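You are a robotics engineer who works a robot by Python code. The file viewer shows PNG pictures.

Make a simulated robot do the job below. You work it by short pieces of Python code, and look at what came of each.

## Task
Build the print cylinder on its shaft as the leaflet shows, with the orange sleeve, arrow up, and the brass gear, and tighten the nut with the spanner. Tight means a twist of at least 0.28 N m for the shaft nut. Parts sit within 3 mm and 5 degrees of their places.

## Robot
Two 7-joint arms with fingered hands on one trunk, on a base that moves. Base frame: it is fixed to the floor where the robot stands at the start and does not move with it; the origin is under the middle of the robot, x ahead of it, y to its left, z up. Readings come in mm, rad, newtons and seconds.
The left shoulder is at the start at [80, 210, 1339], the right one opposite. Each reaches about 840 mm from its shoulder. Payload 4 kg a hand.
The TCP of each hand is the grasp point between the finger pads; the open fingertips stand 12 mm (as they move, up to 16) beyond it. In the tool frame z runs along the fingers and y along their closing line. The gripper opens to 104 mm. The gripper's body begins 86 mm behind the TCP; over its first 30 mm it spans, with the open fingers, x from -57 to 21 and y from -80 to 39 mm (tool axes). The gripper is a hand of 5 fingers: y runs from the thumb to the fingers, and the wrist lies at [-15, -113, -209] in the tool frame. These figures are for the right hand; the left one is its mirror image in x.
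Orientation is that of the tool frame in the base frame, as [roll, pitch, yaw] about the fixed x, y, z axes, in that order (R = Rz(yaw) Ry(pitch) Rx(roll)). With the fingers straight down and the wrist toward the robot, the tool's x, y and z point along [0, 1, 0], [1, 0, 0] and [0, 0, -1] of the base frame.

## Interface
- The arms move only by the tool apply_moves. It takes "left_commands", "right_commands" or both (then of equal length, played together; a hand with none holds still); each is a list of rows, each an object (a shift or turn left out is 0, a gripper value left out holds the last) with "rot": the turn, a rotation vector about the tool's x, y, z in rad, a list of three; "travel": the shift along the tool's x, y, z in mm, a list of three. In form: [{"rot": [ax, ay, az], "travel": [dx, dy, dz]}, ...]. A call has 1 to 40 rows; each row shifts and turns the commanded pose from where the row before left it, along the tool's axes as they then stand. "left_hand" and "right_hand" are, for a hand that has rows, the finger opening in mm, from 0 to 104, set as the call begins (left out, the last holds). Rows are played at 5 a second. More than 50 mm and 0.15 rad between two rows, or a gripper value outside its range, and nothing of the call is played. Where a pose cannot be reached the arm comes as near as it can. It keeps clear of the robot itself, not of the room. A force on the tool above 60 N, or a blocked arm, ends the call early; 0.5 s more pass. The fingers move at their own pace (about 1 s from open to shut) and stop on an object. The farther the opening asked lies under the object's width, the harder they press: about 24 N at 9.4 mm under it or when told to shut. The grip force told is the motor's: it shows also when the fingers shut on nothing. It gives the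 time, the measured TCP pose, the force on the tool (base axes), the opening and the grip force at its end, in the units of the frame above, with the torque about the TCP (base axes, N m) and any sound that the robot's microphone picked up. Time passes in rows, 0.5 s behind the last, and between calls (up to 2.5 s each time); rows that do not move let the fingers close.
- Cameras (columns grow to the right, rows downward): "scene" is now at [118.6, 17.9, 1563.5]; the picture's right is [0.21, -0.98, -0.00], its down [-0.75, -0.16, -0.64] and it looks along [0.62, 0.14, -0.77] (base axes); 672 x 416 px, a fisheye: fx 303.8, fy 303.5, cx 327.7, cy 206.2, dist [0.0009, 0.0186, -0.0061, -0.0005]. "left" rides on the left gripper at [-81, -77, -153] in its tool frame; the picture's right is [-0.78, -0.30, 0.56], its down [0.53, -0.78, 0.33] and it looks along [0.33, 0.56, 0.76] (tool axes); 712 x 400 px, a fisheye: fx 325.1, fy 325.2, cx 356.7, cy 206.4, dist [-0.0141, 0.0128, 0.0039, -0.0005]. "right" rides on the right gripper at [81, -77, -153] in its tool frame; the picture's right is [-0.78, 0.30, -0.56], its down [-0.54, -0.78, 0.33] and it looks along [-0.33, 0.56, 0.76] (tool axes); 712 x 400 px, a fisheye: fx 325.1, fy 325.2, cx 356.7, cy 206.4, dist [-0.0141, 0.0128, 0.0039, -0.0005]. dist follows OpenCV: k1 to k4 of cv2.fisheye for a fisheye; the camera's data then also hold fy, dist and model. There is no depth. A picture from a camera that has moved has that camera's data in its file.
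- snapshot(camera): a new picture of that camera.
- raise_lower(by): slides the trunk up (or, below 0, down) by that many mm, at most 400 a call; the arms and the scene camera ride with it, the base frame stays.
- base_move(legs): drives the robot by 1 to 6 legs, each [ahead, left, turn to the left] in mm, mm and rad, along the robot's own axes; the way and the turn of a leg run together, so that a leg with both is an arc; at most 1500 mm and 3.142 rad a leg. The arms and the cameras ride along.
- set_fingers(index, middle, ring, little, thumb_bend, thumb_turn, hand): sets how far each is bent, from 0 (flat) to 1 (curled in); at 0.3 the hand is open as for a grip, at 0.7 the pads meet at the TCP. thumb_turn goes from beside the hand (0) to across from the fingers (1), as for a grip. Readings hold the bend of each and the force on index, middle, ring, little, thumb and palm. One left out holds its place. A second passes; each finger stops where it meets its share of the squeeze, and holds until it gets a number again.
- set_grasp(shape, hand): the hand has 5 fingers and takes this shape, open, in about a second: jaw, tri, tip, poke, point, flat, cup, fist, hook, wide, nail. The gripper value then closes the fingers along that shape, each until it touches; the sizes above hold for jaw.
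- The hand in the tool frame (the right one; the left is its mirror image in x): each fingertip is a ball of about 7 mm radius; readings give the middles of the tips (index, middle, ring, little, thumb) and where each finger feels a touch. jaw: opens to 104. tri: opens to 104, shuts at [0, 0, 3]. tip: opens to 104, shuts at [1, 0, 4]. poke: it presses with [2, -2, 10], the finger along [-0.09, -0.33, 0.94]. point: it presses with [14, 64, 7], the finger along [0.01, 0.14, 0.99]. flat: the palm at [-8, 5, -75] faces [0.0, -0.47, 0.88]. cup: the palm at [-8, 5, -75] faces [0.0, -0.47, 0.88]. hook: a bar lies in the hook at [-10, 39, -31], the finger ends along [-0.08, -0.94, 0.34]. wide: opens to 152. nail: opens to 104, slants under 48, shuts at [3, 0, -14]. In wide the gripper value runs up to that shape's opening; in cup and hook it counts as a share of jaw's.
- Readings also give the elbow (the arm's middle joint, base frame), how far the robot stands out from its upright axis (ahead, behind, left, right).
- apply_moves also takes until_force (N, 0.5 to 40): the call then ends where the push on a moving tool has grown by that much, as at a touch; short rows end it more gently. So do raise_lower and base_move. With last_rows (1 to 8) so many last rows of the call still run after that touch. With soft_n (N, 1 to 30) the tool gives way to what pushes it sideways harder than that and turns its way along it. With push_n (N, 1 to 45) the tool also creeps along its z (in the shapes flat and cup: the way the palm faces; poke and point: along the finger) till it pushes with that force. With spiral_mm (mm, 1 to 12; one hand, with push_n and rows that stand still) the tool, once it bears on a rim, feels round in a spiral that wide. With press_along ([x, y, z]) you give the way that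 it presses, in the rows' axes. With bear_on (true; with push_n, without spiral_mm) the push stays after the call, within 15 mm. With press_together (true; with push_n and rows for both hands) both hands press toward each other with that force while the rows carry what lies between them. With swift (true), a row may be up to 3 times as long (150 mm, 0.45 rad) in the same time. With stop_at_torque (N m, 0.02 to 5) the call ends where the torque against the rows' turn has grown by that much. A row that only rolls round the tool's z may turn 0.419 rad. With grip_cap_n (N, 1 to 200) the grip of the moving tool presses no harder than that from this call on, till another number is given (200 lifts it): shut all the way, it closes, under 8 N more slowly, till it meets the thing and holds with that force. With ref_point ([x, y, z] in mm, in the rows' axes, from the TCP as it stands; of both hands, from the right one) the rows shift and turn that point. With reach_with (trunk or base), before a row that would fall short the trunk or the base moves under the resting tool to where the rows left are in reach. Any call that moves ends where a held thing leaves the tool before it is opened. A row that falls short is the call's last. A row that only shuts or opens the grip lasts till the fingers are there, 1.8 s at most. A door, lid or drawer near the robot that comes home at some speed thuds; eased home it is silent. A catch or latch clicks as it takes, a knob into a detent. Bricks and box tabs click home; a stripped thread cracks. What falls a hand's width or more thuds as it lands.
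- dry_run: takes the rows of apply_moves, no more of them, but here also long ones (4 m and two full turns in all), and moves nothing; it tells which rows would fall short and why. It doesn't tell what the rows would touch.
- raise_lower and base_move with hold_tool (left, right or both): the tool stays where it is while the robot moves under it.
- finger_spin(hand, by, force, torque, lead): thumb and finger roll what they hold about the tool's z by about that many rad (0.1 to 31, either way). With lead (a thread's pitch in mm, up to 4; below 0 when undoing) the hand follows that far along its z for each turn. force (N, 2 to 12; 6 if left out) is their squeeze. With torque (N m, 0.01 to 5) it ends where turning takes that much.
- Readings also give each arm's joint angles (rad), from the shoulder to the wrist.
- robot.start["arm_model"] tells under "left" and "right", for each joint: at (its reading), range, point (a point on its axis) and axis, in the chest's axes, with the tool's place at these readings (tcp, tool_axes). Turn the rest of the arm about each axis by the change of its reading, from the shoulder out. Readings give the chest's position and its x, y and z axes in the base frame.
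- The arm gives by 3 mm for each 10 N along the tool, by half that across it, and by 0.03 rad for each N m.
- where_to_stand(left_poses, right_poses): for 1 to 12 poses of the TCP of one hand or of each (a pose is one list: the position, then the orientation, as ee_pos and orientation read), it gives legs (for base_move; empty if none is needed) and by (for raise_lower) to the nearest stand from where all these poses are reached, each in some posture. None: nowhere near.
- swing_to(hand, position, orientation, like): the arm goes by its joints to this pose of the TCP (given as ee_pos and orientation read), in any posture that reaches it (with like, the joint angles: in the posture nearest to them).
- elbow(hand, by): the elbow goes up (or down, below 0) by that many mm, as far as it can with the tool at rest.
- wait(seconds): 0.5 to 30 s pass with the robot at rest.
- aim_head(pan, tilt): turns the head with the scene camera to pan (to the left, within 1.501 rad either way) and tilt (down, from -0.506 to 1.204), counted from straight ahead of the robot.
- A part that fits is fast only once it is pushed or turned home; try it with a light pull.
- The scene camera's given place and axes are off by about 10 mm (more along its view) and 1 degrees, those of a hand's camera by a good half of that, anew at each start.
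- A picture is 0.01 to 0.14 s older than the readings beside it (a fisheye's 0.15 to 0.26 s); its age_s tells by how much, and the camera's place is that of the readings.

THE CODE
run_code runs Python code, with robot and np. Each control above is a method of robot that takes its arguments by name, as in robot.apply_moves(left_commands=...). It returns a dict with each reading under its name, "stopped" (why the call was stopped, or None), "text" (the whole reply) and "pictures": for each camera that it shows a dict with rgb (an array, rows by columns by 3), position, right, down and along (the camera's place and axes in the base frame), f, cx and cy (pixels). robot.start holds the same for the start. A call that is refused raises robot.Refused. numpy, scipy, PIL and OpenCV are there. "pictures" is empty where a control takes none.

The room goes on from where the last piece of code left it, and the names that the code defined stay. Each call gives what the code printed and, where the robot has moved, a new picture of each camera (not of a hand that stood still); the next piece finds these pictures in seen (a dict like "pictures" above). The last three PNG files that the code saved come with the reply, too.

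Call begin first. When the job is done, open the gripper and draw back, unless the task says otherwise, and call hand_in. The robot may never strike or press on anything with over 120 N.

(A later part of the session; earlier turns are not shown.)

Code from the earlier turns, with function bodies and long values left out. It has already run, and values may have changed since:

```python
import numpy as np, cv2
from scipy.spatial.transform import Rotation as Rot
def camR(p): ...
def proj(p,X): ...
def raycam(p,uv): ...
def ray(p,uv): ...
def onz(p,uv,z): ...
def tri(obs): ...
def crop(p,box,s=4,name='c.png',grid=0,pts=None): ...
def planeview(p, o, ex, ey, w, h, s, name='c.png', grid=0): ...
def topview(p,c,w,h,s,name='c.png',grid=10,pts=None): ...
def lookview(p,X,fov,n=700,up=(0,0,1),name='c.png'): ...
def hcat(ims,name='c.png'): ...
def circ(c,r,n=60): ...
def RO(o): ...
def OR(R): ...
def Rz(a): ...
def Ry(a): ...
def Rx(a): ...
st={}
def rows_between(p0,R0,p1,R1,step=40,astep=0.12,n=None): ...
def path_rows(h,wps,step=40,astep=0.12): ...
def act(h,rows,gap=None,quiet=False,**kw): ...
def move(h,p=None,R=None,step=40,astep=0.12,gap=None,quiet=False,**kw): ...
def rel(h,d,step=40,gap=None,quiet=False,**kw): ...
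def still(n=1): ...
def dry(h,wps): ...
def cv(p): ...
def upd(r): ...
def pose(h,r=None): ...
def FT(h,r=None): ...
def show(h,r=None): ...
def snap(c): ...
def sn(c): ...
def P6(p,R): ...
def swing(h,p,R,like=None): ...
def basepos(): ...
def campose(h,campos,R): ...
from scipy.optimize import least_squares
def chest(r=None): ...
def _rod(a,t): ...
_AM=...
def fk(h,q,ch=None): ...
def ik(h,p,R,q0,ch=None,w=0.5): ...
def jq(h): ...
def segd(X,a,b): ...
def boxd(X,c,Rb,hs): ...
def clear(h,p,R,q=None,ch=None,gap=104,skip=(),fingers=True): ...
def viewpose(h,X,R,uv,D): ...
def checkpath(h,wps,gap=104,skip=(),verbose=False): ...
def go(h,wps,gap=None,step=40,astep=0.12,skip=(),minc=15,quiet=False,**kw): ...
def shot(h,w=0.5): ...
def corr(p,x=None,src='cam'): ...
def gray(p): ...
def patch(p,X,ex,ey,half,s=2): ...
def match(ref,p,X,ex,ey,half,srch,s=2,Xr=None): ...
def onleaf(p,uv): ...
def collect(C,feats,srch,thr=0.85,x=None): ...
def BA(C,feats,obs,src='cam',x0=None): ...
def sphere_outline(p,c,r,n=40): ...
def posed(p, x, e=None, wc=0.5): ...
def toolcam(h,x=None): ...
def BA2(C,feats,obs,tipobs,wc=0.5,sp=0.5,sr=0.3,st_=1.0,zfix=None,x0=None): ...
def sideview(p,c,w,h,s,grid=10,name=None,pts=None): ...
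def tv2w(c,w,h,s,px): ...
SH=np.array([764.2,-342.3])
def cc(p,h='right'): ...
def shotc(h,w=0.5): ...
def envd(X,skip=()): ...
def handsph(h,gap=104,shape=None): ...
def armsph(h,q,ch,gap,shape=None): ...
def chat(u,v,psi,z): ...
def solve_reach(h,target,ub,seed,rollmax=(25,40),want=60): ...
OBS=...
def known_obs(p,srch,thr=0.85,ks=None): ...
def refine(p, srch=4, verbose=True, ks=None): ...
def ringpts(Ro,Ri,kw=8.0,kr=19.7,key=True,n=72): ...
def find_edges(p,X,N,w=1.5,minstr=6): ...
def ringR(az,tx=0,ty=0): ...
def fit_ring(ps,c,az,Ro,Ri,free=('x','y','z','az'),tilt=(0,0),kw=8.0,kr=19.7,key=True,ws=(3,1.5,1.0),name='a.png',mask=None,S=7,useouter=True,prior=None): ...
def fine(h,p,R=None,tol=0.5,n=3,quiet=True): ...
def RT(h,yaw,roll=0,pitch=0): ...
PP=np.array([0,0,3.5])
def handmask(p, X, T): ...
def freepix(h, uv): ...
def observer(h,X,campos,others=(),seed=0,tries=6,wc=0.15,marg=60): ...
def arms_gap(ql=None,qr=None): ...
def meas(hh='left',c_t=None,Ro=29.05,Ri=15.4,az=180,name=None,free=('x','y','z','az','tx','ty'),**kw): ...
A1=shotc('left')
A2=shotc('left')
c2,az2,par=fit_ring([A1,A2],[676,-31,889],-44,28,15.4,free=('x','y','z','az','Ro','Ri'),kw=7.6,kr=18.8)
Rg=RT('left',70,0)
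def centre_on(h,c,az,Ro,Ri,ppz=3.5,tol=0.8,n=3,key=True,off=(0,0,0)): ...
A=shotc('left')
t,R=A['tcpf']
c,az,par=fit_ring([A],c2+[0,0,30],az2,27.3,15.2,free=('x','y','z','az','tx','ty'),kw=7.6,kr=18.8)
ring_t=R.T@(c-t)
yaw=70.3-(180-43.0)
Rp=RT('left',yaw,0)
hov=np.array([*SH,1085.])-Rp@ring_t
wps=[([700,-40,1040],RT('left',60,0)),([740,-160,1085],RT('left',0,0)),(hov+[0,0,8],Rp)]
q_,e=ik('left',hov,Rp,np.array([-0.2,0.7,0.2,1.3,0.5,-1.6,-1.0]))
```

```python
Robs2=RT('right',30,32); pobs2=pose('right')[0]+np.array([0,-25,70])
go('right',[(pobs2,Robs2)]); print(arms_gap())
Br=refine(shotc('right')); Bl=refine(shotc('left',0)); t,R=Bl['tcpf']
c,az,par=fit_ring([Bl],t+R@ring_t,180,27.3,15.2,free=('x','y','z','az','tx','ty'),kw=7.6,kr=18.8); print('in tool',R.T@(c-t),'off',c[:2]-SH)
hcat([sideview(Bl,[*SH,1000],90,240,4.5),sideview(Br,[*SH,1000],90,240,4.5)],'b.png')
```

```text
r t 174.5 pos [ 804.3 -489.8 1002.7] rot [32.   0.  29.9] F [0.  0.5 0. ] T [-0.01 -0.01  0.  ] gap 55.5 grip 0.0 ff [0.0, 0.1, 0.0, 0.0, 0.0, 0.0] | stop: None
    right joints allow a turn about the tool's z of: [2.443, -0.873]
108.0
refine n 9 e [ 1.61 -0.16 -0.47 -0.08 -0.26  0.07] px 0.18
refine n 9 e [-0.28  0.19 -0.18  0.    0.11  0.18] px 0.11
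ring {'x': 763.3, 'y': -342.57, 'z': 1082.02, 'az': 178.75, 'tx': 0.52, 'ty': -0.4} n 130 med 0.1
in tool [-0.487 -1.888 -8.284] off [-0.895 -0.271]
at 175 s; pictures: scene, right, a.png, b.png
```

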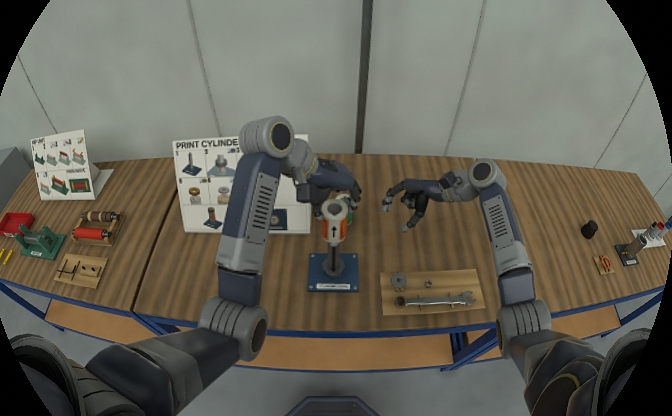

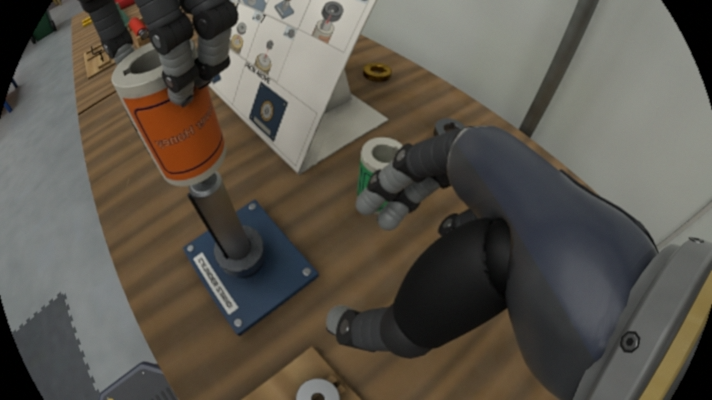

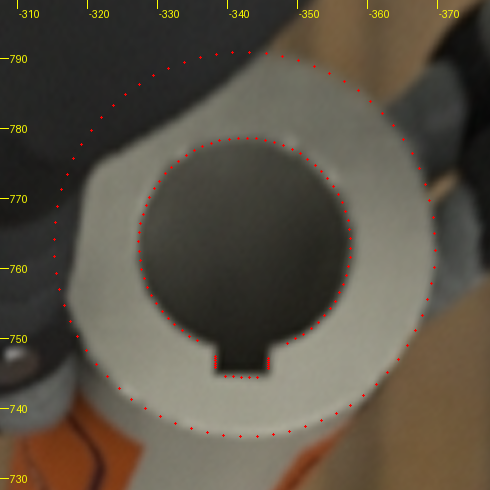

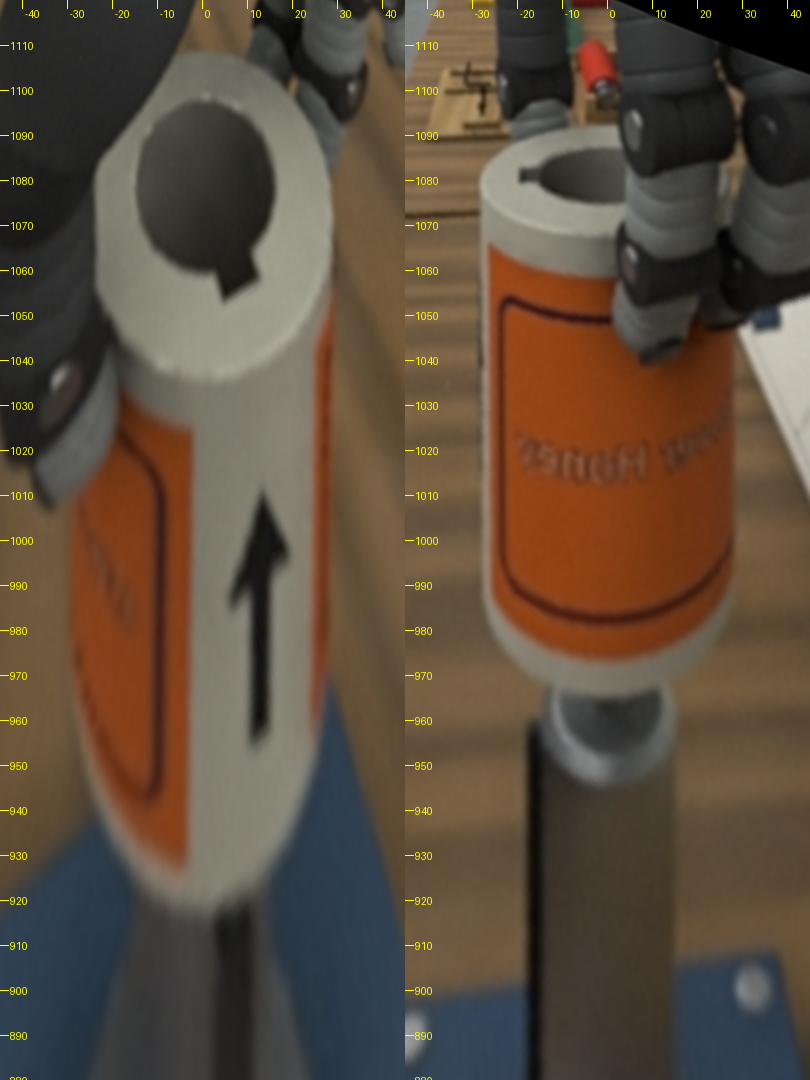

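```python
def fit_cyl(ps,top,Ro,H,tilt=(0,0),ws=(2.5,1.2),name=None):
    z=np.array([*top,*tilt,Ro,H],float)
    def model(z,p):
        R=ringR(0,z[3],z[4]); ax=R[:,2]; c=z[:3]; P=[];N=[]
        v=p['position']-c; v-=ax*(v@ax); D=np.linalg.norm(v); e1=v/D; e2=np.cross(ax,e1); al=np.arccos(z[5]/D)
        for sg in (1,-1):
            n=np.cos(al)*e1+sg*np.sin(al)*e2
            for hh in np.linspace(12,z[6]-6,24): P.append(c-ax*hh+n*z[5]); N.append(n)
        for a in np.linspace(-al+0.15,al-0.15,30):
            n=np.cos(a)*e1+np.sin(a)*e2; P.append(c-ax*z[6]+n*z[5])
            tg=np.cross(ax,n); m=np.cross(P[-1]-p['position'],tg); m/=np.linalg.norm(m); N.append(m)
        for a in np.linspace(0,2*np.pi,40,endpoint=False):
            n=np.cos(a)*e1+np.sin(a)*e2; P.append(c+n*15.2); tg=np.cross(ax,n); m=np.cross(P[-1]-p['position'],tg); m/=np.linalg.norm(m); N.append(m)
        return np.array(P),np.array(N)
    for w in ws:
        E=[]
        for p in ps:
            X,N=model(z,p); uv,ok,s=find_edges(p,X,N,w); E.append((ray(p,uv),ok))
        def f(z):
            r=[]
            for p,(d,ok) in zip(ps,E):
                X,N=model(z,p); r.append(((d*np.linalg.norm(X-p['position'],axis=1)[:,None]+p['position']-X)*N).sum(1)[ok])
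            return np.concatenate(r)
        s=least_squares(f,z,loss='cauchy',f_scale=0.25); z=s.x
    bot=z[:3]-ringR(0,z[3],z[4])[:,2]*z[6]
    print('cyl top',z[:3].round(1),'tilt',z[3:5].round(2),'R,H',z[5:].round(1),'bottom',bot.round(1),'off',(bot[:2]-SH).round(2),'med',np.median(abs(s.fun)).round(2))
    if name:
        ims=[]
        for p in ps:
            X,N=model(z,p); q=proj(p,X); b=(int(q[:,0].min()-15),int(q[:,1].min()-15),int(q[:,0].max()+15),int(q[:,1].max()+15)); ims.append(crop(p,b,4,None,pts=X))
        hcat(ims,name)
    return z,bot
z,bot=fit_cyl([Bl,Br],c,27.4,89)
p,R=pose('left'); move('left',p+[SH[0]-bot[0],SH[1]-bot[1],967-bot[2]],Rz(1.1)@R,step=4,until_force=4)
def meas_sleeve():
    Br=refine(shotc('right'),verbose=False); Bl=refine(shotc('left',0),verbose=False); t,R=Bl['tcpf']
    c,az,par=fit_ring([Bl],t+R@ring_t,180,27.3,15.2,free=('x','y','z','az','tx','ty'),kw=7.6,kr=18.8,name=None)
    z,bot=fit_cyl([Bl,Br],c,27.4,89,name='a.png'); return z,bot,az
ring_t=R.T@(c-Bl['tcpf'][0])
z,bot,az=meas_sleeve()
```

```text
cyl top [ 763.9 -342.6 1081.3] tilt [ 0.62 -0.32] R,H [27.6 88.6] bottom [ 764.4 -341.6  992.7] off [0.23 0.7 ] med 0.14
l t 177.1 pos [ 762.6 -345.1 1048.8] rot [ -0.1   0.3 -65.4] F [-0.8  0.  -2.4] T [0.02 0.03 0.01] gap 45.1 grip 16.1 ff [6.0, 9.3, 0.0, 0.0, 15.2, 0.0] | stop: None
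    left joints allow a turn about the tool's z of: [1.571, -3.142]
ring {'x': 762.19, 'y': -343.96, 'z': 1057.08, 'az': 181.68, 'tx': 0.41, 'ty': -0.53} n 133 med 0.1
cyl top [ 762.6 -343.9 1056.9] tilt [ 0.56 -0.62] R,H [27.8 88.7] bottom [ 763.5 -343.   968.2] off [-0.65 -0.74] med 0.16
at 178 s; pictures: scene, left, a.png
```

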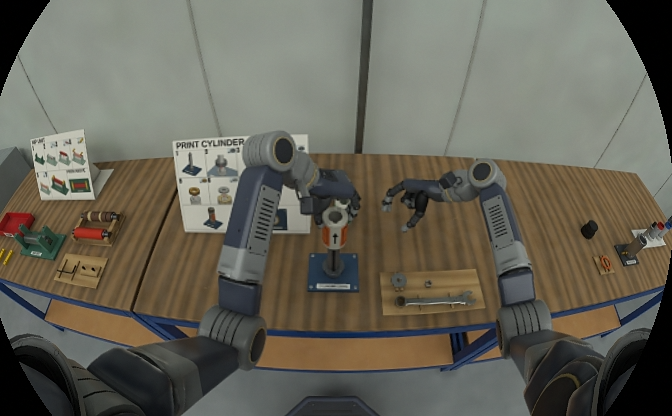

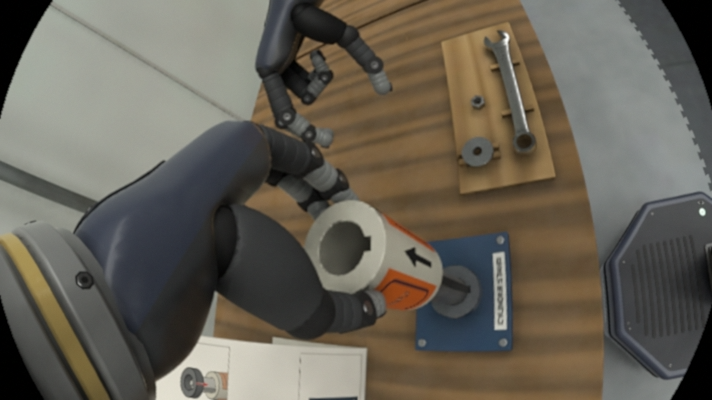

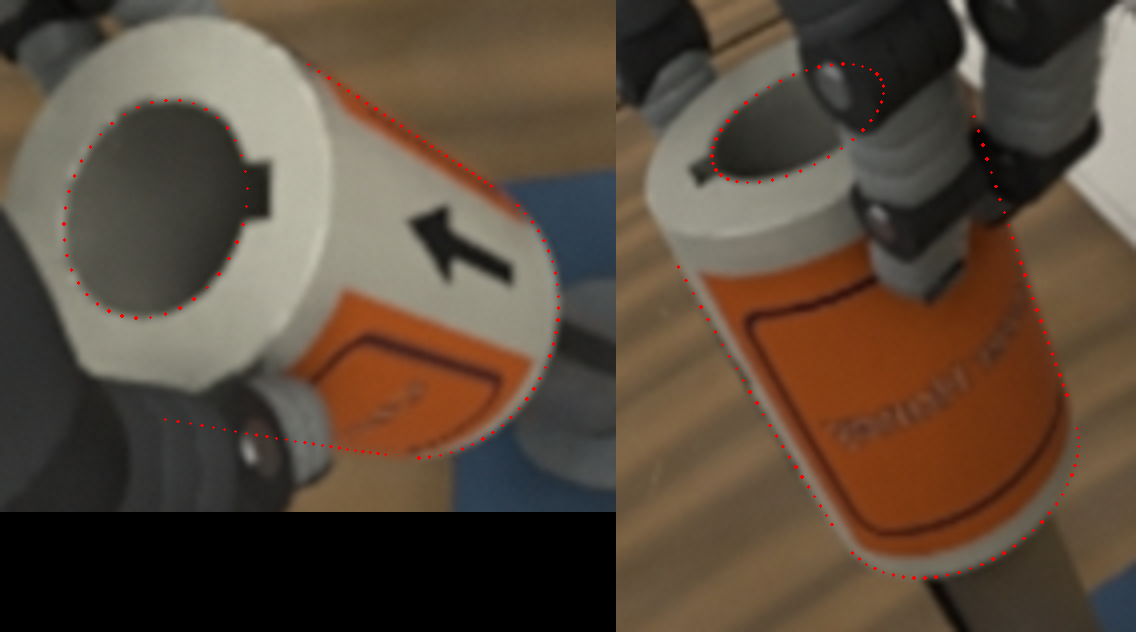

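```python
p,R=pose('left'); Q=Rot.from_rotvec(np.radians([-z[3],-z[4],-0.7])).as_matrix()
move('left',np.array([*SH,bot[2]])+Q@(p-bot),Q@R,step=2)
z,bot,az=meas_sleeve()
if np.linalg.norm(bot[:2]-SH)<1.3:
    r=rel('left',[0,0,-30],step=1.5,until_force=6)
    z,bot,az=meas_sleeve()
```

```text
l t 178.4 pos [ 766.3 -343.7 1048.5] rot [ -0.7   0.3 -66.2] F [-0.2 -0.3 -2.1] T [-0.01  0.01 -0.02] gap 45.1 grip 16.3 ff [5.9, 9.9, 0.0, 0.1, 15.6, 0.0] | stop: None
    left joints allow a turn about the tool's z of: [1.396, -3.142]
ring {'x': 766.14, 'y': -342.08, 'z': 1056.3, 'az': 180.47, 'tx': -0.02, 'ty': -0.1} n 131 med 0.1
cyl top [ 766.5 -342.  1056.1] tilt [ 0.22 -0.07] R,H [27.7 88.7] bottom [ 766.6 -341.6  967.4] off [2.41 0.69] med 0.16
at 179 s; pictures: scene, a.png
```

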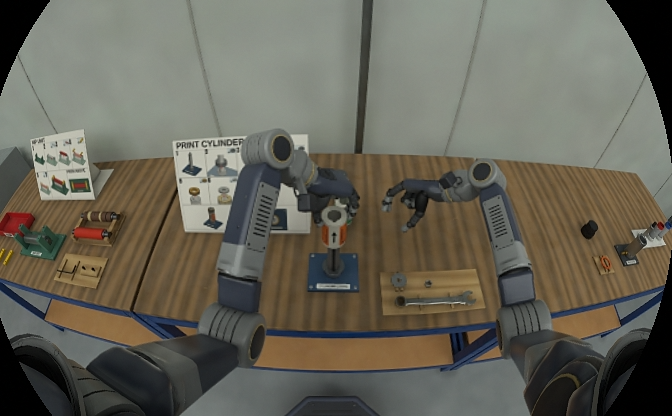

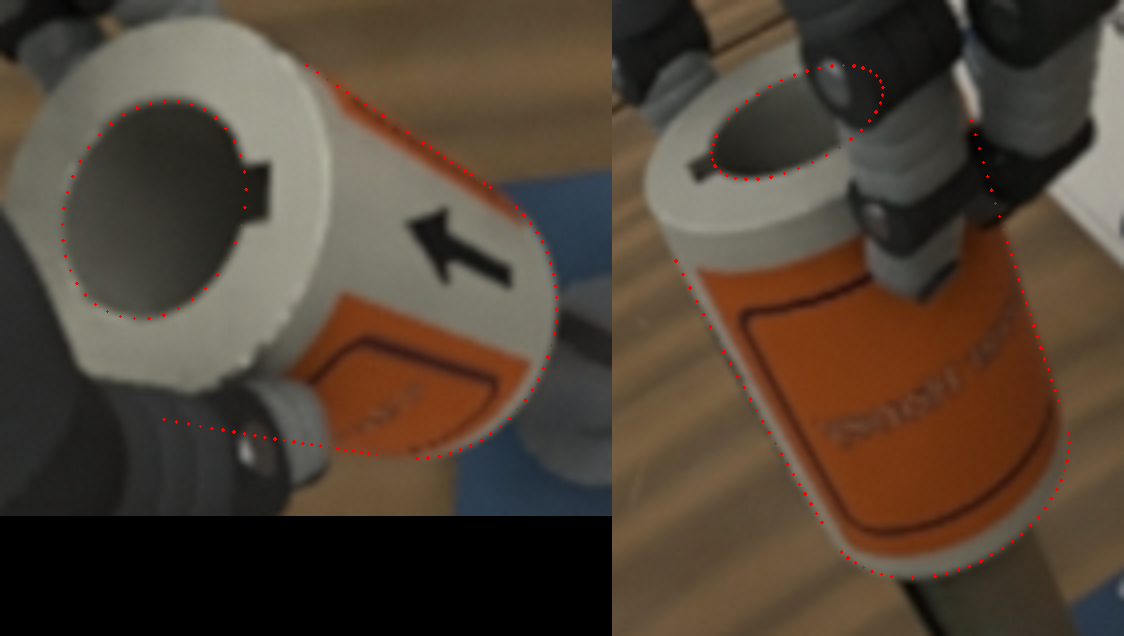

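```python
for i in range(5):
    d=SH-bot[:2]
    if np.linalg.norm(d)<0.8: break
    rel('left',[0.7*d[0],0.7*d[1],0],step=1,quiet=True); z,bot,az=meas_sleeve()
if np.linalg.norm(bot[:2]-SH)<1.3:
    r=rel('left',[0,0,-30],step=1.5,until_force=6)
    z,bot,az=meas_sleeve()
```

```text
ring {'x': 763.12, 'y': -342.08, 'z': 1055.79, 'az': 180.55, 'tx': -0.13, 'ty': 0.09} n 132 med 0.1
cyl top [ 763.6 -342.1 1055.2] tilt [0.33 0.  ] R,H [27.7 88.7] bottom [ 763.6 -341.6  966.5] off [-0.61  0.68] med 0.15
ring {'x': 764.8, 'y': -342.73, 'z': 1056.86, 'az': 179.35, 'tx': 0.15, 'ty': 0.38} n 130 med 0.11
cyl top [ 765.4 -342.8 1056.1] tilt [0.51 0.1 ] R,H [27.7 88.7] bottom [ 765.3 -342.   967.3] off [1.07 0.25] med 0.15
ring {'x': 764.91, 'y': -343.91, 'z': 1055.57, 'az': 179.54, 'tx': 0.15, 'ty': -0.11} n 131 med 0.11
cyl top [ 765.2 -343.8 1055.4] tilt [ 0.44 -0.  ] R,H [27.7 88.9] bottom [ 765.2 -343.1  966.5] off [ 1.   -0.78] med 0.15
ring {'x': 763.87, 'y': -343.88, 'z': 1055.9, 'az': 179.48, 'tx': 0.02, 'ty': 0.15} n 132 med 0.1
cyl top [ 764.1 -343.8 1055.8] tilt [0.54 0.08] R,H [27.6 88.8] bottom [ 764.  -342.9  967. ] off [-0.2  -0.63] med 0.16
l t 187.7 pos [ 763.  -344.7 1018.9] rot [ -0.6   0.1 -66.2] F [ 0.2  0.5 -2.2] T [-0.05 -0.05 -0.01] gap 45.1 grip 16.3 ff [6.2, 10.2, 0.0, 0.0, 15.7, 0.1] | stop: None
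    left joints allow a turn about the tool's z of: [1.396, -3.142]
ring {'x': 762.23, 'y': -342.83, 'z': 1026.27, 'az': 180.21, 'tx': 0.32, 'ty': -1.27} n 133 med 0.19
cyl top [ 762.7 -342.8 1025.8] tilt [ 0.69 -1.25] R,H [27.7 88.4] bottom [ 764.6 -341.8  937.4] off [0.39 0.52] med 0.15
at 188 s; pictures: scene, left, a.png
```

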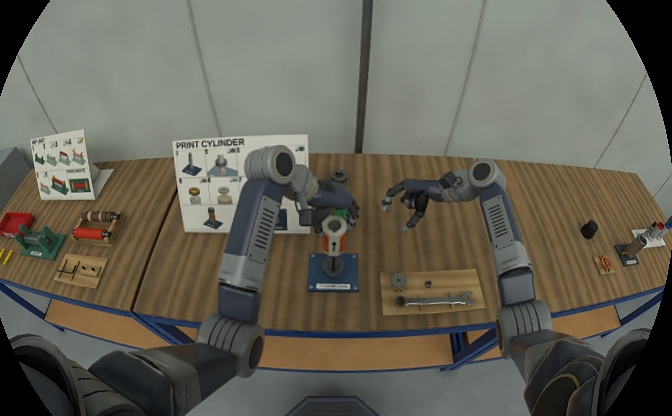

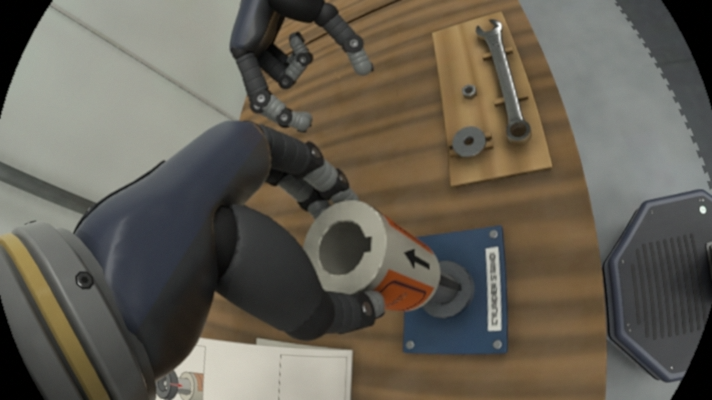

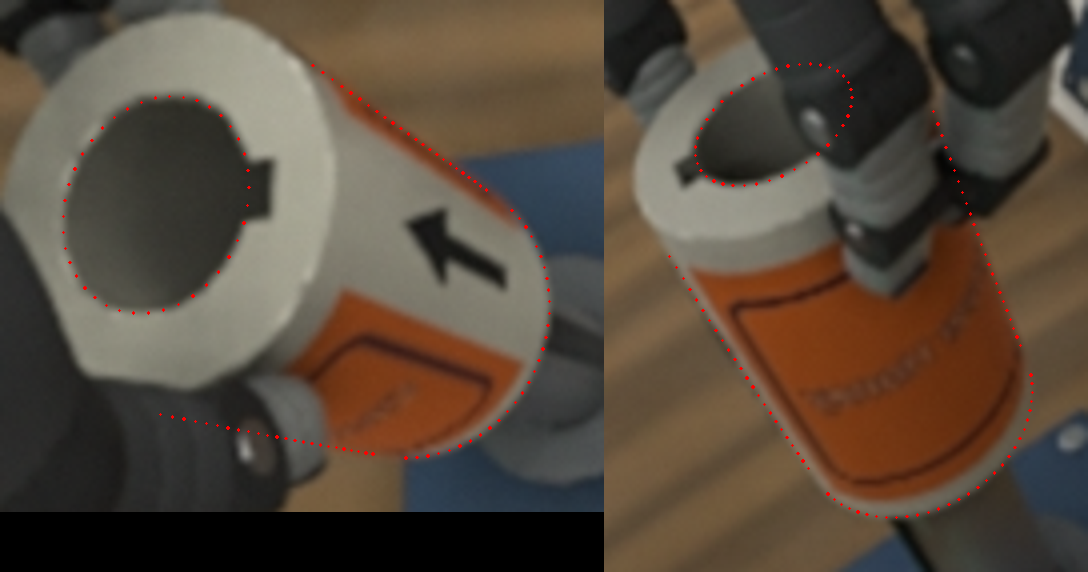

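```python
r=rel('left',[1.0,0.4,-80],step=3,until_force=7)
if not r['stopped']: r=rel('left',[0,0,-20],step=1.2,until_force=5)
z,bot,az=meas_sleeve()
```

```text
l t 194.0 pos [ 764.8 -342.3  939.3] rot [ -0.6   0.1 -66.2] F [ 2.  -0.5 -1.8] T [-0.03 -0.04  0.01] gap 45.2 grip 16.0 ff [6.3, 10.7, 0.0, 0.1, 15.3, 0.0] | stop: None
    left joints allow a turn about the tool's z of: [1.222, -2.793]
l t 196.9 pos [ 764.  -342.5  926. ] rot [ -0.7   0.1 -66.2] F [ 0.5 -0.5 -0.7] T [-0.06  0.01 -0.01] gap 45.0 grip 15.9 ff [7.4, 11.0, 0.0, 0.1, 15.6, 0.0] | stop: stopped in row 12 (left hand): the force on the tool changed by as much as was asked; the commanded pose now lies on the row's line, as far along as the tool got
    left joints allow a turn about the tool's z of: [1.047, -2.793] / stopped in row 12 (left hand): the force on the tool changed by as much as was asked; the commanded pose now lies on the row's line, as far along as the tool got
ring {'x': 762.2, 'y': -341.12, 'z': 936.0, 'az': 179.84, 'tx': -0.22, 'ty': 2.95} n 101 med 0.18
cyl top [ 763.5 -341.8  934.7] tilt [-0.09 -0.45] R,H [28.1 87.7] bottom [ 764.2 -341.9  847. ] off [-0.03  0.4 ] med 0.24
at 197 s; pictures: scene, left, a.png
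```

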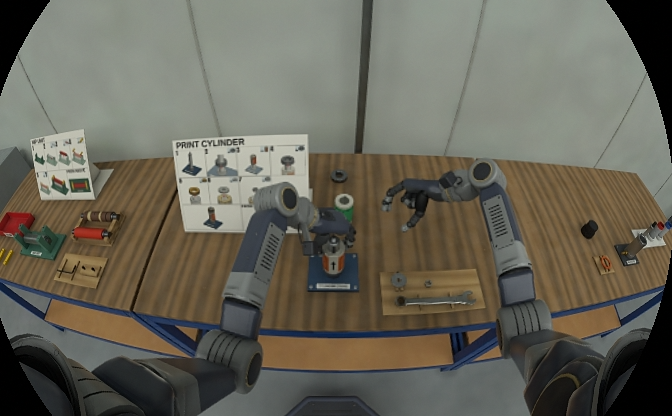

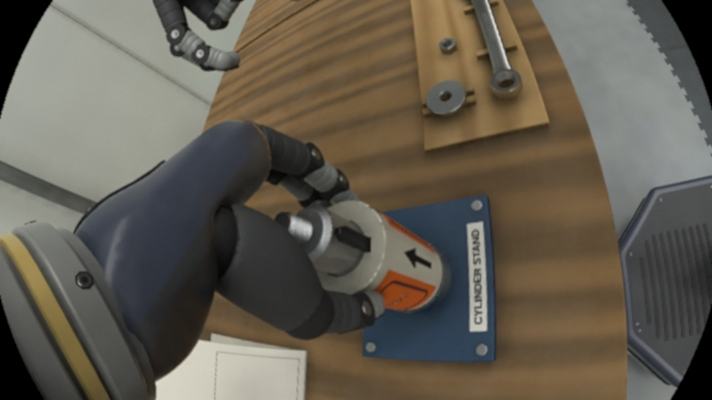

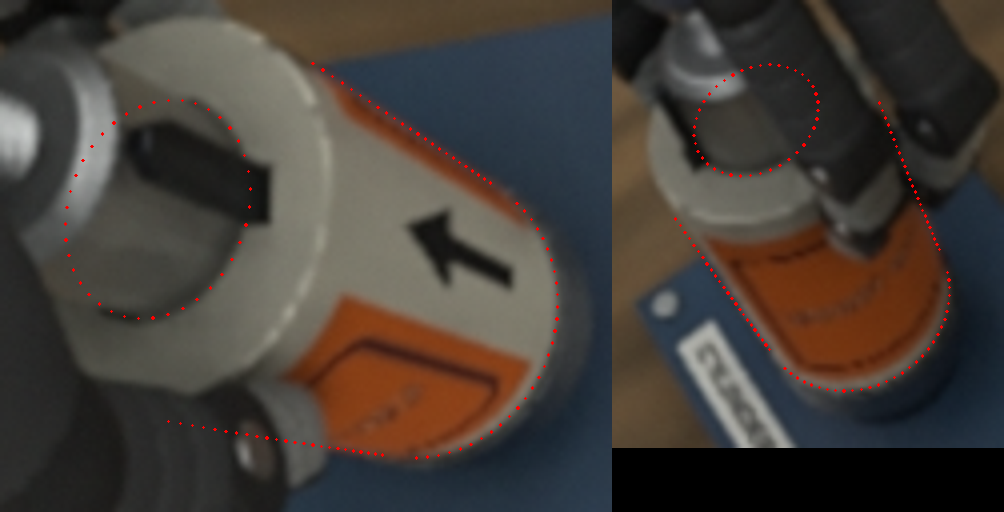

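```python
act('left',still(1),gap=80)
rel('left',[0,0,80],step=10,until_force=8)
go('left',[([720,-200,1030],RT('left',-30,10)),([700,-170,940],RT('left',-25,30))],skip=('orange',)); print(jq('left'))
OBS={'shaft':([*SH,802],[*SH,966],17),'stack':([*SH,820],[*SH,945],31),'green':([956,-375,802],[956,-375,870],34)}
Bl=refine(shotc('left')); Br=refine(shotc('right',0))
c,az,par=fit_ring([Bl,Br],[*SH,933],180,27.3,0,free=('z',),key=False)
hcat([sideview(Bl,[*SH,890],100,220,4.5),sideview(Br,[*SH,890],100,220,4.5)],'b.png')
```

```text
l t 198.9 pos [ 764.  -342.1  925.6] rot [ -0.7   0.3 -66.2] F [-0.5 -0.5 -0.2] T [ 0.   -0.02  0.02] gap 82.8 grip 0.1 ff [0.1, 0.0, 0.1, 0.0, 0.1, 0.1] | stop: None
    left joints allow a turn about the tool's z of: [1.047, -2.793]
l t 202.5 pos [ 764.3 -342.9 1004.1] rot [ -0.6   0.3 -66.2] F [-1.1  1.   0.1] T [-0.02  0.01  0.  ] gap 82.9 grip 0.0 ff [0.1, 0.1, 0.1, 0.1, 0.0, 0.1] | stop: None
    left joints allow a turn about the tool's z of: [1.396, -3.142]
l t 204.9 pos [ 699.9 -170.3  944.3] rot [-30.5  -0.2 -25.1] F [-0.2  0.4  0. ] T [-0.03  0.03 -0.02] gap 82.9 grip 0.0 ff [0.0, 0.0, 0.1, 0.0, 0.1, 0.1] | stop: None
    left joints allow a turn about the tool's z of: [1.745, -3.316]
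[ 0.023  0.314  0.403  1.452  0.688 -1.611 -0.606]
refine n 7 e [-0.06  1.51 -0.75  0.19 -0.11 -0.22] px 0.18
refine n 9 e [ 0.65  0.41 -0.3   0.01 -0.13  0.14] px 0.14
ring {'z': 934.24} n 91 med 0.31
at 205 s; pictures: scene, left, a.png, b.png
```

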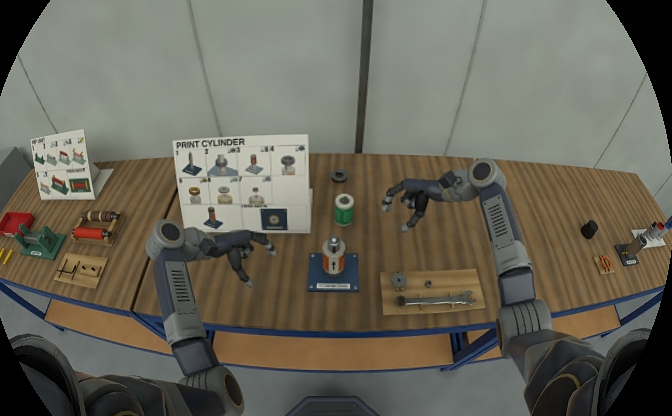

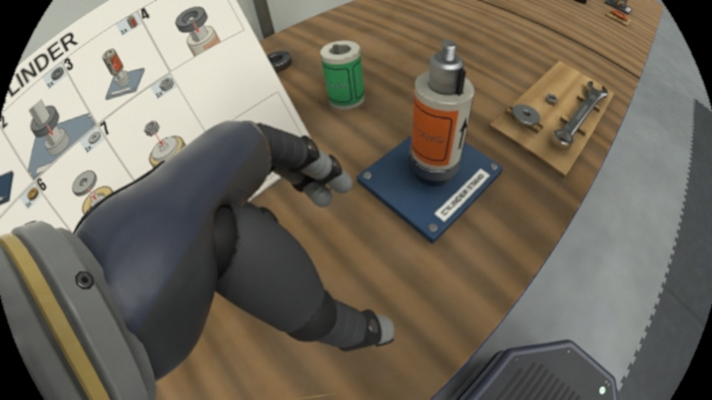

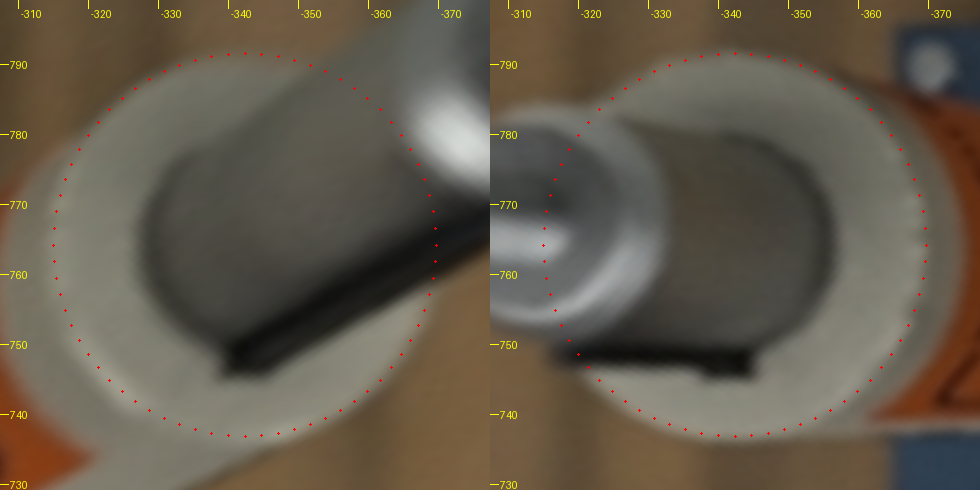

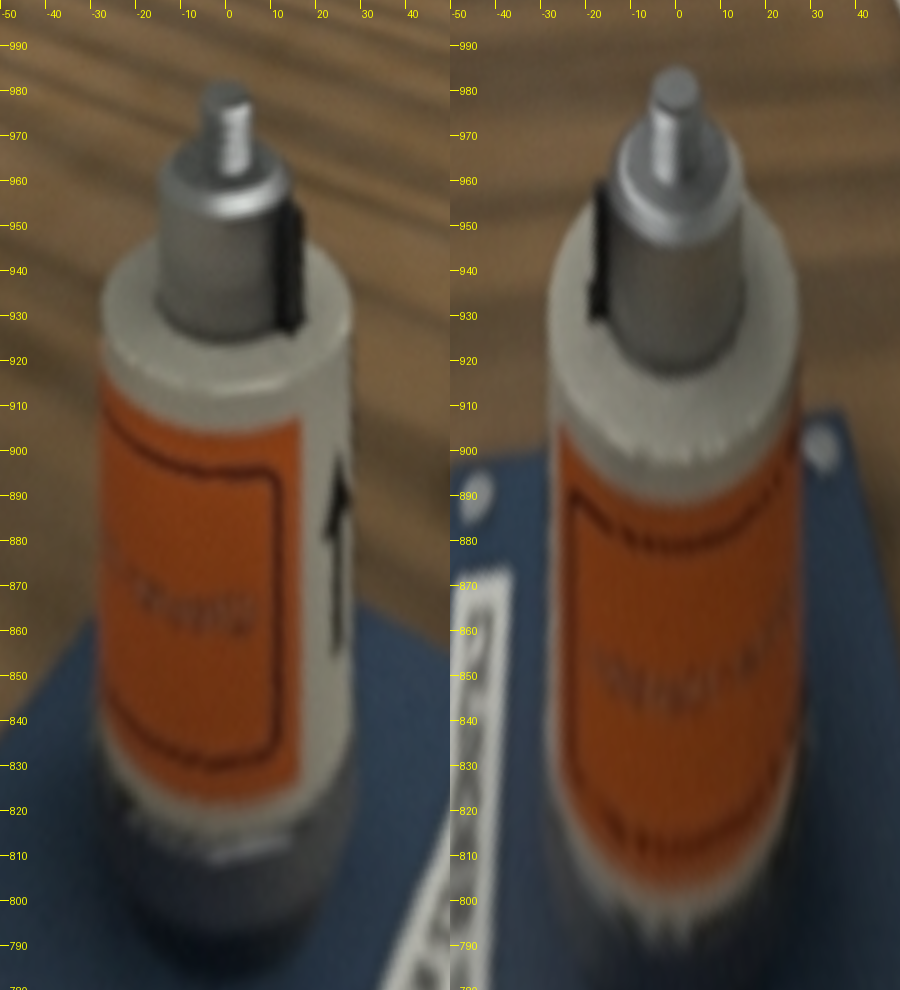

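```python
def solve_reach2(h,target,ub,psi,seed,rollmax=(30,42),want=70,pitchmax=5,qmin=0.55,vb=None,zc=None,shape='tip',gap=78,off=PP,yaw=None):
    rng=np.random.default_rng(seed); m=_AM[h]; sg=1 if h=='right' else -1
    def un(z): return chat(ub,z[7]*100 if vb is None else vb,psi,z[8]*100 if zc is None else zc)
    def f(z):
        q=z[:7]; ch=un(z)
        p,R,pts,X,r=armsph(h,q,ch,gap,shape); d=envd(X)
        pit=np.degrees(np.arcsin(R[2,1])); roll=np.degrees(np.arcsin(R[2,0]))*sg
        res=[(p+R@off-target),[5*max(0,abs(pit)-pitchmax),0.3*pit]]
        res.append([5*max(0,roll-rollmax[0]),5*max(0,-roll-rollmax[1]),0.05*roll,100*max(0,R[2,2]+0.5)])
        for k,v in d.items():
            c=v-r
            if k=='table': c=c[20:]; res.append(0.3*np.maximum(0,30-c))
            elif k=='wall': res.append(0.15*np.maximum(0,40-c))
            else: res.append(0.15*np.maximum(0,want-c))
        res.append([30*max(0,qmin-q[3])]); res.append(30*np.maximum(0,m['rng'][:,0]+0.2-q)); res.append(30*np.maximum(0,q-m['rng'][:,1]+0.2))
        return np.concatenate(res)
    z0=np.r_[rng.uniform(0.5,1.5),rng.uniform(0.8,1.6),rng.uniform(-0.5,2),0.7,rng.uniform(-2.5,1.5),rng.uniform(-1.6,-0.5),rng.uniform(-1.5,1.5),rng.uniform(-6,-3),rng.uniform(10,12)]
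    s=least_squares(f,z0,max_nfev=80); z=s.x; ch=un(z)
    p,R,pts,X,r=armsph(h,z[:7],ch,gap,shape); d=envd(X)
    return dict(cost=s.cost,h=h,q=z[:7],base=(ub,z[7]*100 if vb is None else vb,psi,ch[0][2]),R=R,err=np.linalg.norm(p+R@off-target),yaw=np.degrees(np.arctan2(R[1,1],R[0,1])),roll=np.degrees(np.arcsin(R[2,0]))*sg,pit=np.degrees(np.arcsin(R[2,1])),cl={k:round(float((v-r).min())) for k,v in d.items() if k in('leaflet','strut','green','wall','shaft')},pts=pts)
def pr(sols,n=5):
    sols.sort(key=lambda s:s['cost'])
    for s in sols[:n]: print(s['h'],round(s['cost'],1),'base',np.round(s['base']),'yaw %.0f roll %.0f pitch %.0f err %.1f'%(s['yaw'],s['roll'],s['pit'],s['err']),s['cl'],s['q'].round(2),s['pts'][[3,5]].round().tolist())
G=np.array([1175,-159,809.])
for psi,ub in ((-90,335),(-45,335)):
    pr([solve_reach2('left',G,ub,psi,s) for s in range(8)],3)
pr([solve_reach2('left',G,335,-90,s,zc=1120) for s in range(8)],3)
```

```text
left 75.3 base [ 335. -369.  -90. 1061.] yaw 20 roll -42 pitch 5 err 3.4 {'wall': 49, 'leaflet': 46, 'strut': 40, 'shaft': 62, 'green': 51} [ 1.57  1.47  1.86  0.44 -2.7  -0.66  0.24] [[844.0, -470.0, 1036.0], [1102.0, -330.0, 967.0]]
left 75.3 base [ 335. -369.  -90. 1061.] yaw 20 roll -42 pitch 5 err 3.4 {'wall': 49, 'leaflet': 46, 'strut': 40, 'shaft': 62, 'green': 51} [ 1.57  1.47  1.86  0.44 -2.7  -0.66  0.24] [[844.0, -470.0, 1036.0], [1102.0, -330.0, 967.0]]
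left 75.3 base [ 335. -369.  -90. 1061.] yaw 20 roll -42 pitch 5 err 3.4 {'wall': 49, 'leaflet': 46, 'strut': 40, 'shaft': 62, 'green': 51} [ 1.57  1.47  1.86  0.44 -2.7  -0.66  0.24] [[844.0, -470.0, 1036.0], [1102.0, -330.0, 967.0]]
left 90.1 base [ 335. -541.  -45. 1060.] yaw 19 roll -42 pitch 5 err 3.8 {'wall': 50, 'leaflet': 43, 'strut': 39, 'shaft': 61, 'green': 49} [ 0.79  1.47  1.87  0.44 -2.71 -0.64  0.22] [[840.0, -467.0, 1036.0], [1097.0, -329.0, 967.0]]
left 90.1 base [ 335. -541.  -45. 1060.] yaw 19 roll -42 pitch 5 err 3.8 {'wall': 50, 'leaflet': 43, 'strut': 39, 'shaft': 61, 'green': 49} [ 0.79  1.47  1.87  0.44 -2.71 -0.64  0.22] [[840.0, -467.0, 1036.0], [1097.0, -329.0, 967.0]]
left 90.1 base [ 335. -541.  -45. 1060.] yaw 19 roll -42 pitch 5 err 3.8 {'wall': 50, 'leaflet': 43, 'strut': 39, 'shaft': 61, 'green': 49} [ 0.79  1.47  1.87  0.44 -2.71 -0.64  0.22] [[840.0, -467.0, 1036.0], [1097.0, -329.0, 967.0]]
left 88.9 base [ 335. -332.  -90. 1120.] yaw 19 roll -42 pitch 5 err 3.6 {'wall': 50, 'leaflet': 40, 'strut': 39, 'shaft': 61, 'green': 56} [ 1.52  1.34  1.78  0.4  -2.7  -0.66  0.4 ] [[837.0, -448.0, 1056.0], [1098.0, -329.0, 967.0]]
left 88.9 base [ 335. -332.  -90. 1120.] yaw 19 roll -42 pitch 5 err 3.6 {'wall': 50, 'leaflet': 40, 'strut': 39, 'shaft': 61, 'green': 56} [ 1.52  1.34  1.78  0.4  -2.7  -0.66  0.4 ] [[837.0, -448.0, 1056.0], [1098.0, -329.0, 967.0]]
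left 88.9 base [ 335. -332.  -90. 1120.] yaw 19 roll -42 pitch 5 err 3.6 {'wall': 50, 'leaflet': 40, 'strut': 39, 'shaft': 61, 'green': 56} [ 1.52  1.34  1.78  0.4  -2.7  -0.66  0.4 ] [[837.0, -448.0, 1056.0], [1098.0, -329.0, 967.0]]
at 205 s; pictures: none, as the robot has not moved
```

```python
_hs_old=handsph
def handsph(h,gap=104,shape=None):
    shape=shape or st[h+'_shape']
    if shape!='point': return _hs_old(h,gap,shape)
    S=[[14,64,0,7.5],[13,60,-22,9],[12,55,-45,11],[8,38,-76,15]]
    for i,x in ((1,-11),(2,-28),(3,-43)): S+=[[x*0.9,-6,-52,9],[x,12,-24-4*i,10],[x,25,-48-2*i,12],[x*0.9,33,-78,15]]
    S+=[[5,0,-22,10],[12,-20,-35,12],[10,-38,-55,14],[5,-35,-90,20]]
    S+=[[-15,0,-105,38],[-15,-30,-112,42],[-15,-55,-135,42],[-15,-85,-170,42],[81,-77,-148,30],[50,-80,-165,16]]
    S=np.array(S,float)
    if h=='left': S[:,0]*=-1
    return S
TIPP=np.array([-14,64,0.])
def solve_point(h,target,ub,psi,seed,want=90,qmin=0.7,vb=None,zc=None,incl=50):
    rng=np.random.default_rng(seed); m=_AM[h]; sg=1 if h=='right' else -1
    def un(z): return chat(ub,z[7]*100 if vb is None else vb,psi,z[8]*100 if zc is None else zc)
    def f(z):
        q=z[:7]; ch=un(z)
        p,R,pts,X,r=armsph(h,q,ch,0,'point'); d=envd(X); fd=R@np.array([0,0.14,0.99])
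        res=[(p+R@TIPP-target),[5*max(0,incl-np.degrees(np.arcsin(-fd[2])))]]
        for k,v in d.items():
            c=v-r
            if k=='table': c=c[3:]; res.append(1.0*np.maximum(0,22-c))
            elif k=='wall': res.append(0.15*np.maximum(0,40-c))
            else: res.append(0.1*np.maximum(0,want-c))
        res.append([30*max(0,qmin-q[3])]); res.append(30*np.maximum(0,m['rng'][:,0]+0.35-q)); res.append(30*np.maximum(0,q-m['rng'][:,1]+0.35))
        return np.concatenate(res)
    z0=np.r_[rng.uniform(0.5,1.5),rng.uniform(0.8,1.6),rng.uniform(-0.5,2),0.7,rng.uniform(-2.5,1.5),rng.uniform(-1.6,-0.5),rng.uniform(-1.5,1.5),rng.uniform(-6,-3),rng.uniform(10,12)]
    s=least_squares(f,z0,max_nfev=80); z=s.x; ch=un(z)
    p,R,pts,X,r=armsph(h,z[:7],ch,0,'point'); d=envd(X); d['table']=d['table']+np.r_[[99]*3,[0]*(len(r)-3)]
    return dict(cost=s.cost,h=h,q=z[:7],base=(ub,z[7]*100 if vb is None else vb,psi,ch[0][2]),R=R,err=np.linalg.norm(p+R@TIPP-target),yaw=np.degrees(np.arctan2(R[1,1],R[0,1])),roll=np.degrees(np.arcsin(R[2,0]))*sg,pit=np.degrees(np.arcsin(R[2,1])),cl={k:round(float((v-r).min())) for k,v in d.items() if k in('leaflet','strut','green','wall','shaft','table')},pts=pts)
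Gp=np.array([1174,-161,811.])
for psi,ub in ((-90,335),(-45,335)):
    pr([solve_point('left',Gp,ub,psi,s) for s in range(10)],4)
```

```text
left 204.6 base [ 335. -372.  -90. 1052.] yaw 40 roll -39 pitch 2 err 5.5 {'table': 22, 'wall': 96, 'leaflet': 73, 'strut': 29, 'shaft': 79, 'green': 67} [ 1.48  1.49  1.71  0.5  -2.55 -1.01  0.4 ] [[841.0, -500.0, 1031.0], [1107.0, -366.0, 987.0]]
left 207.8 base [ 335. -327.  -90. 1077.] yaw 125 roll 36 pitch -22 err 7.0 {'table': 17, 'wall': 82, 'leaflet': 45, 'strut': 28, 'shaft': 75, 'green': 103} [ 1.49  1.6   2.18  0.47  0.41  0.97 -0.67] [[843.0, -449.0, 1097.0], [1113.0, -345.0, 1016.0]]
left 208.6 base [ 335. -334.  -90. 1079.] yaw 125 roll 36 pitch -22 err 7.0 {'table': 17, 'wall': 82, 'leaflet': 46, 'strut': 28, 'shaft': 75, 'green': 99} [ 1.48  1.56  2.    0.47 -2.52 -0.98  2.41] [[843.0, -460.0, 1084.0], [1112.0, -344.0, 1016.0]]
left 208.6 base [ 335. -334.  -90. 1079.] yaw 125 roll 36 pitch -22 err 7.0 {'table': 17, 'wall': 82, 'leaflet': 46, 'strut': 28, 'shaft': 75, 'green': 99} [ 1.48  1.56  2.    0.47 -2.52 -0.98  2.41] [[843.0, -460.0, 1084.0], [1112.0, -344.0, 1016.0]]
left 218.8 base [ 335. -544.  -45. 1052.] yaw 39 roll -39 pitch 2 err 5.7 {'table': 22, 'wall': 97, 'leaflet': 70, 'strut': 28, 'shaft': 79, 'green': 64} [ 0.69  1.49  1.72  0.49 -2.55 -0.99  0.39] [[837.0, -499.0, 1031.0], [1102.0, -365.0, 986.0]]
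left 224.8 base [ 335. -506.  -45. 1078.] yaw 123 roll 36 pitch -22 err 7.4 {'table': 17, 'wall': 84, 'leaflet': 45, 'strut': 26, 'shaft': 74, 'green': 96} [ 0.7   1.56  2.    0.46 -2.52 -0.97  2.39] [[838.0, -459.0, 1083.0], [1108.0, -344.0, 1015.0]]
left 293.0 base [ 335. -510.  -45. 1124.] yaw 38 roll -38 pitch 3 err 6.4 {'table': 21, 'wall': 98, 'leaflet': 36, 'strut': 26, 'shaft': 67, 'green': 82} [ 1.04  1.48 -2.34  0.45  1.24 -1.22  0.94] [[827.0, -328.0, 1111.0], [1097.0, -366.0, 984.0]]
left 293.0 base [ 335. -510.  -45. 1124.] yaw 38 roll -38 pitch 3 err 6.4 {'table': 21, 'wall': 98, 'leaflet': 36, 'strut': 26, 'shaft': 67, 'green': 82} [ 1.04  1.48 -2.34  0.45  1.24 -1.22  0.94] [[827.0, -328.0, 1111.0], [1097.0, -366.0, 984.0]]
at 205 s; pictures: none, as the robot has not moved
```

```python
go('left',[([700,-130,1100],RT('left',0,0,20))]); print(jq('left'))
go('right',[([700,-600,1100],RT('right',0,0,20))]); print(jq('right'))
upd(robot.aim_head(pan=-1.45,tilt=0.6)); s=snap('scene'); crop(s,(0,0,672,416),2,'a.png',grid=50)
upd(robot.aim_head(pan=0,tilt=0.85))
```

```text
l t 207.8 pos [ 700.2 -131.7 1097.4] rot [  0.2 -19.7  -0.2] F [ 0.2  0.4 -0.2] T [0.01 0.01 0.01] gap 82.9 grip 0.1 ff [0.0, 0.0, 0.0, 0.1, 0.0, 0.0] | stop: None
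    left joints allow a turn about the tool's z of: [4.189, -4.014]
[-0.176  0.099  0.264  2.222  0.068 -1.328 -0.094]
r t 209.9 pos [ 701.2 -600.3 1100.1] rot [ -0.2 -20.    0.2] F [-0.3 -0.5 -0.7] T [ 0.03  0.01 -0.01] gap 55.5 grip 0.1 ff [0.0, 0.0, 0.0, 0.0, 0.0, 0.0] | stop: None
    right joints allow a turn about the tool's z of: [1.396, -4.014]
[ 0.923  0.15  -0.672  2.203  0.267 -1.326 -0.126]
at 214 s; pictures: scene, right, left, a.png
```

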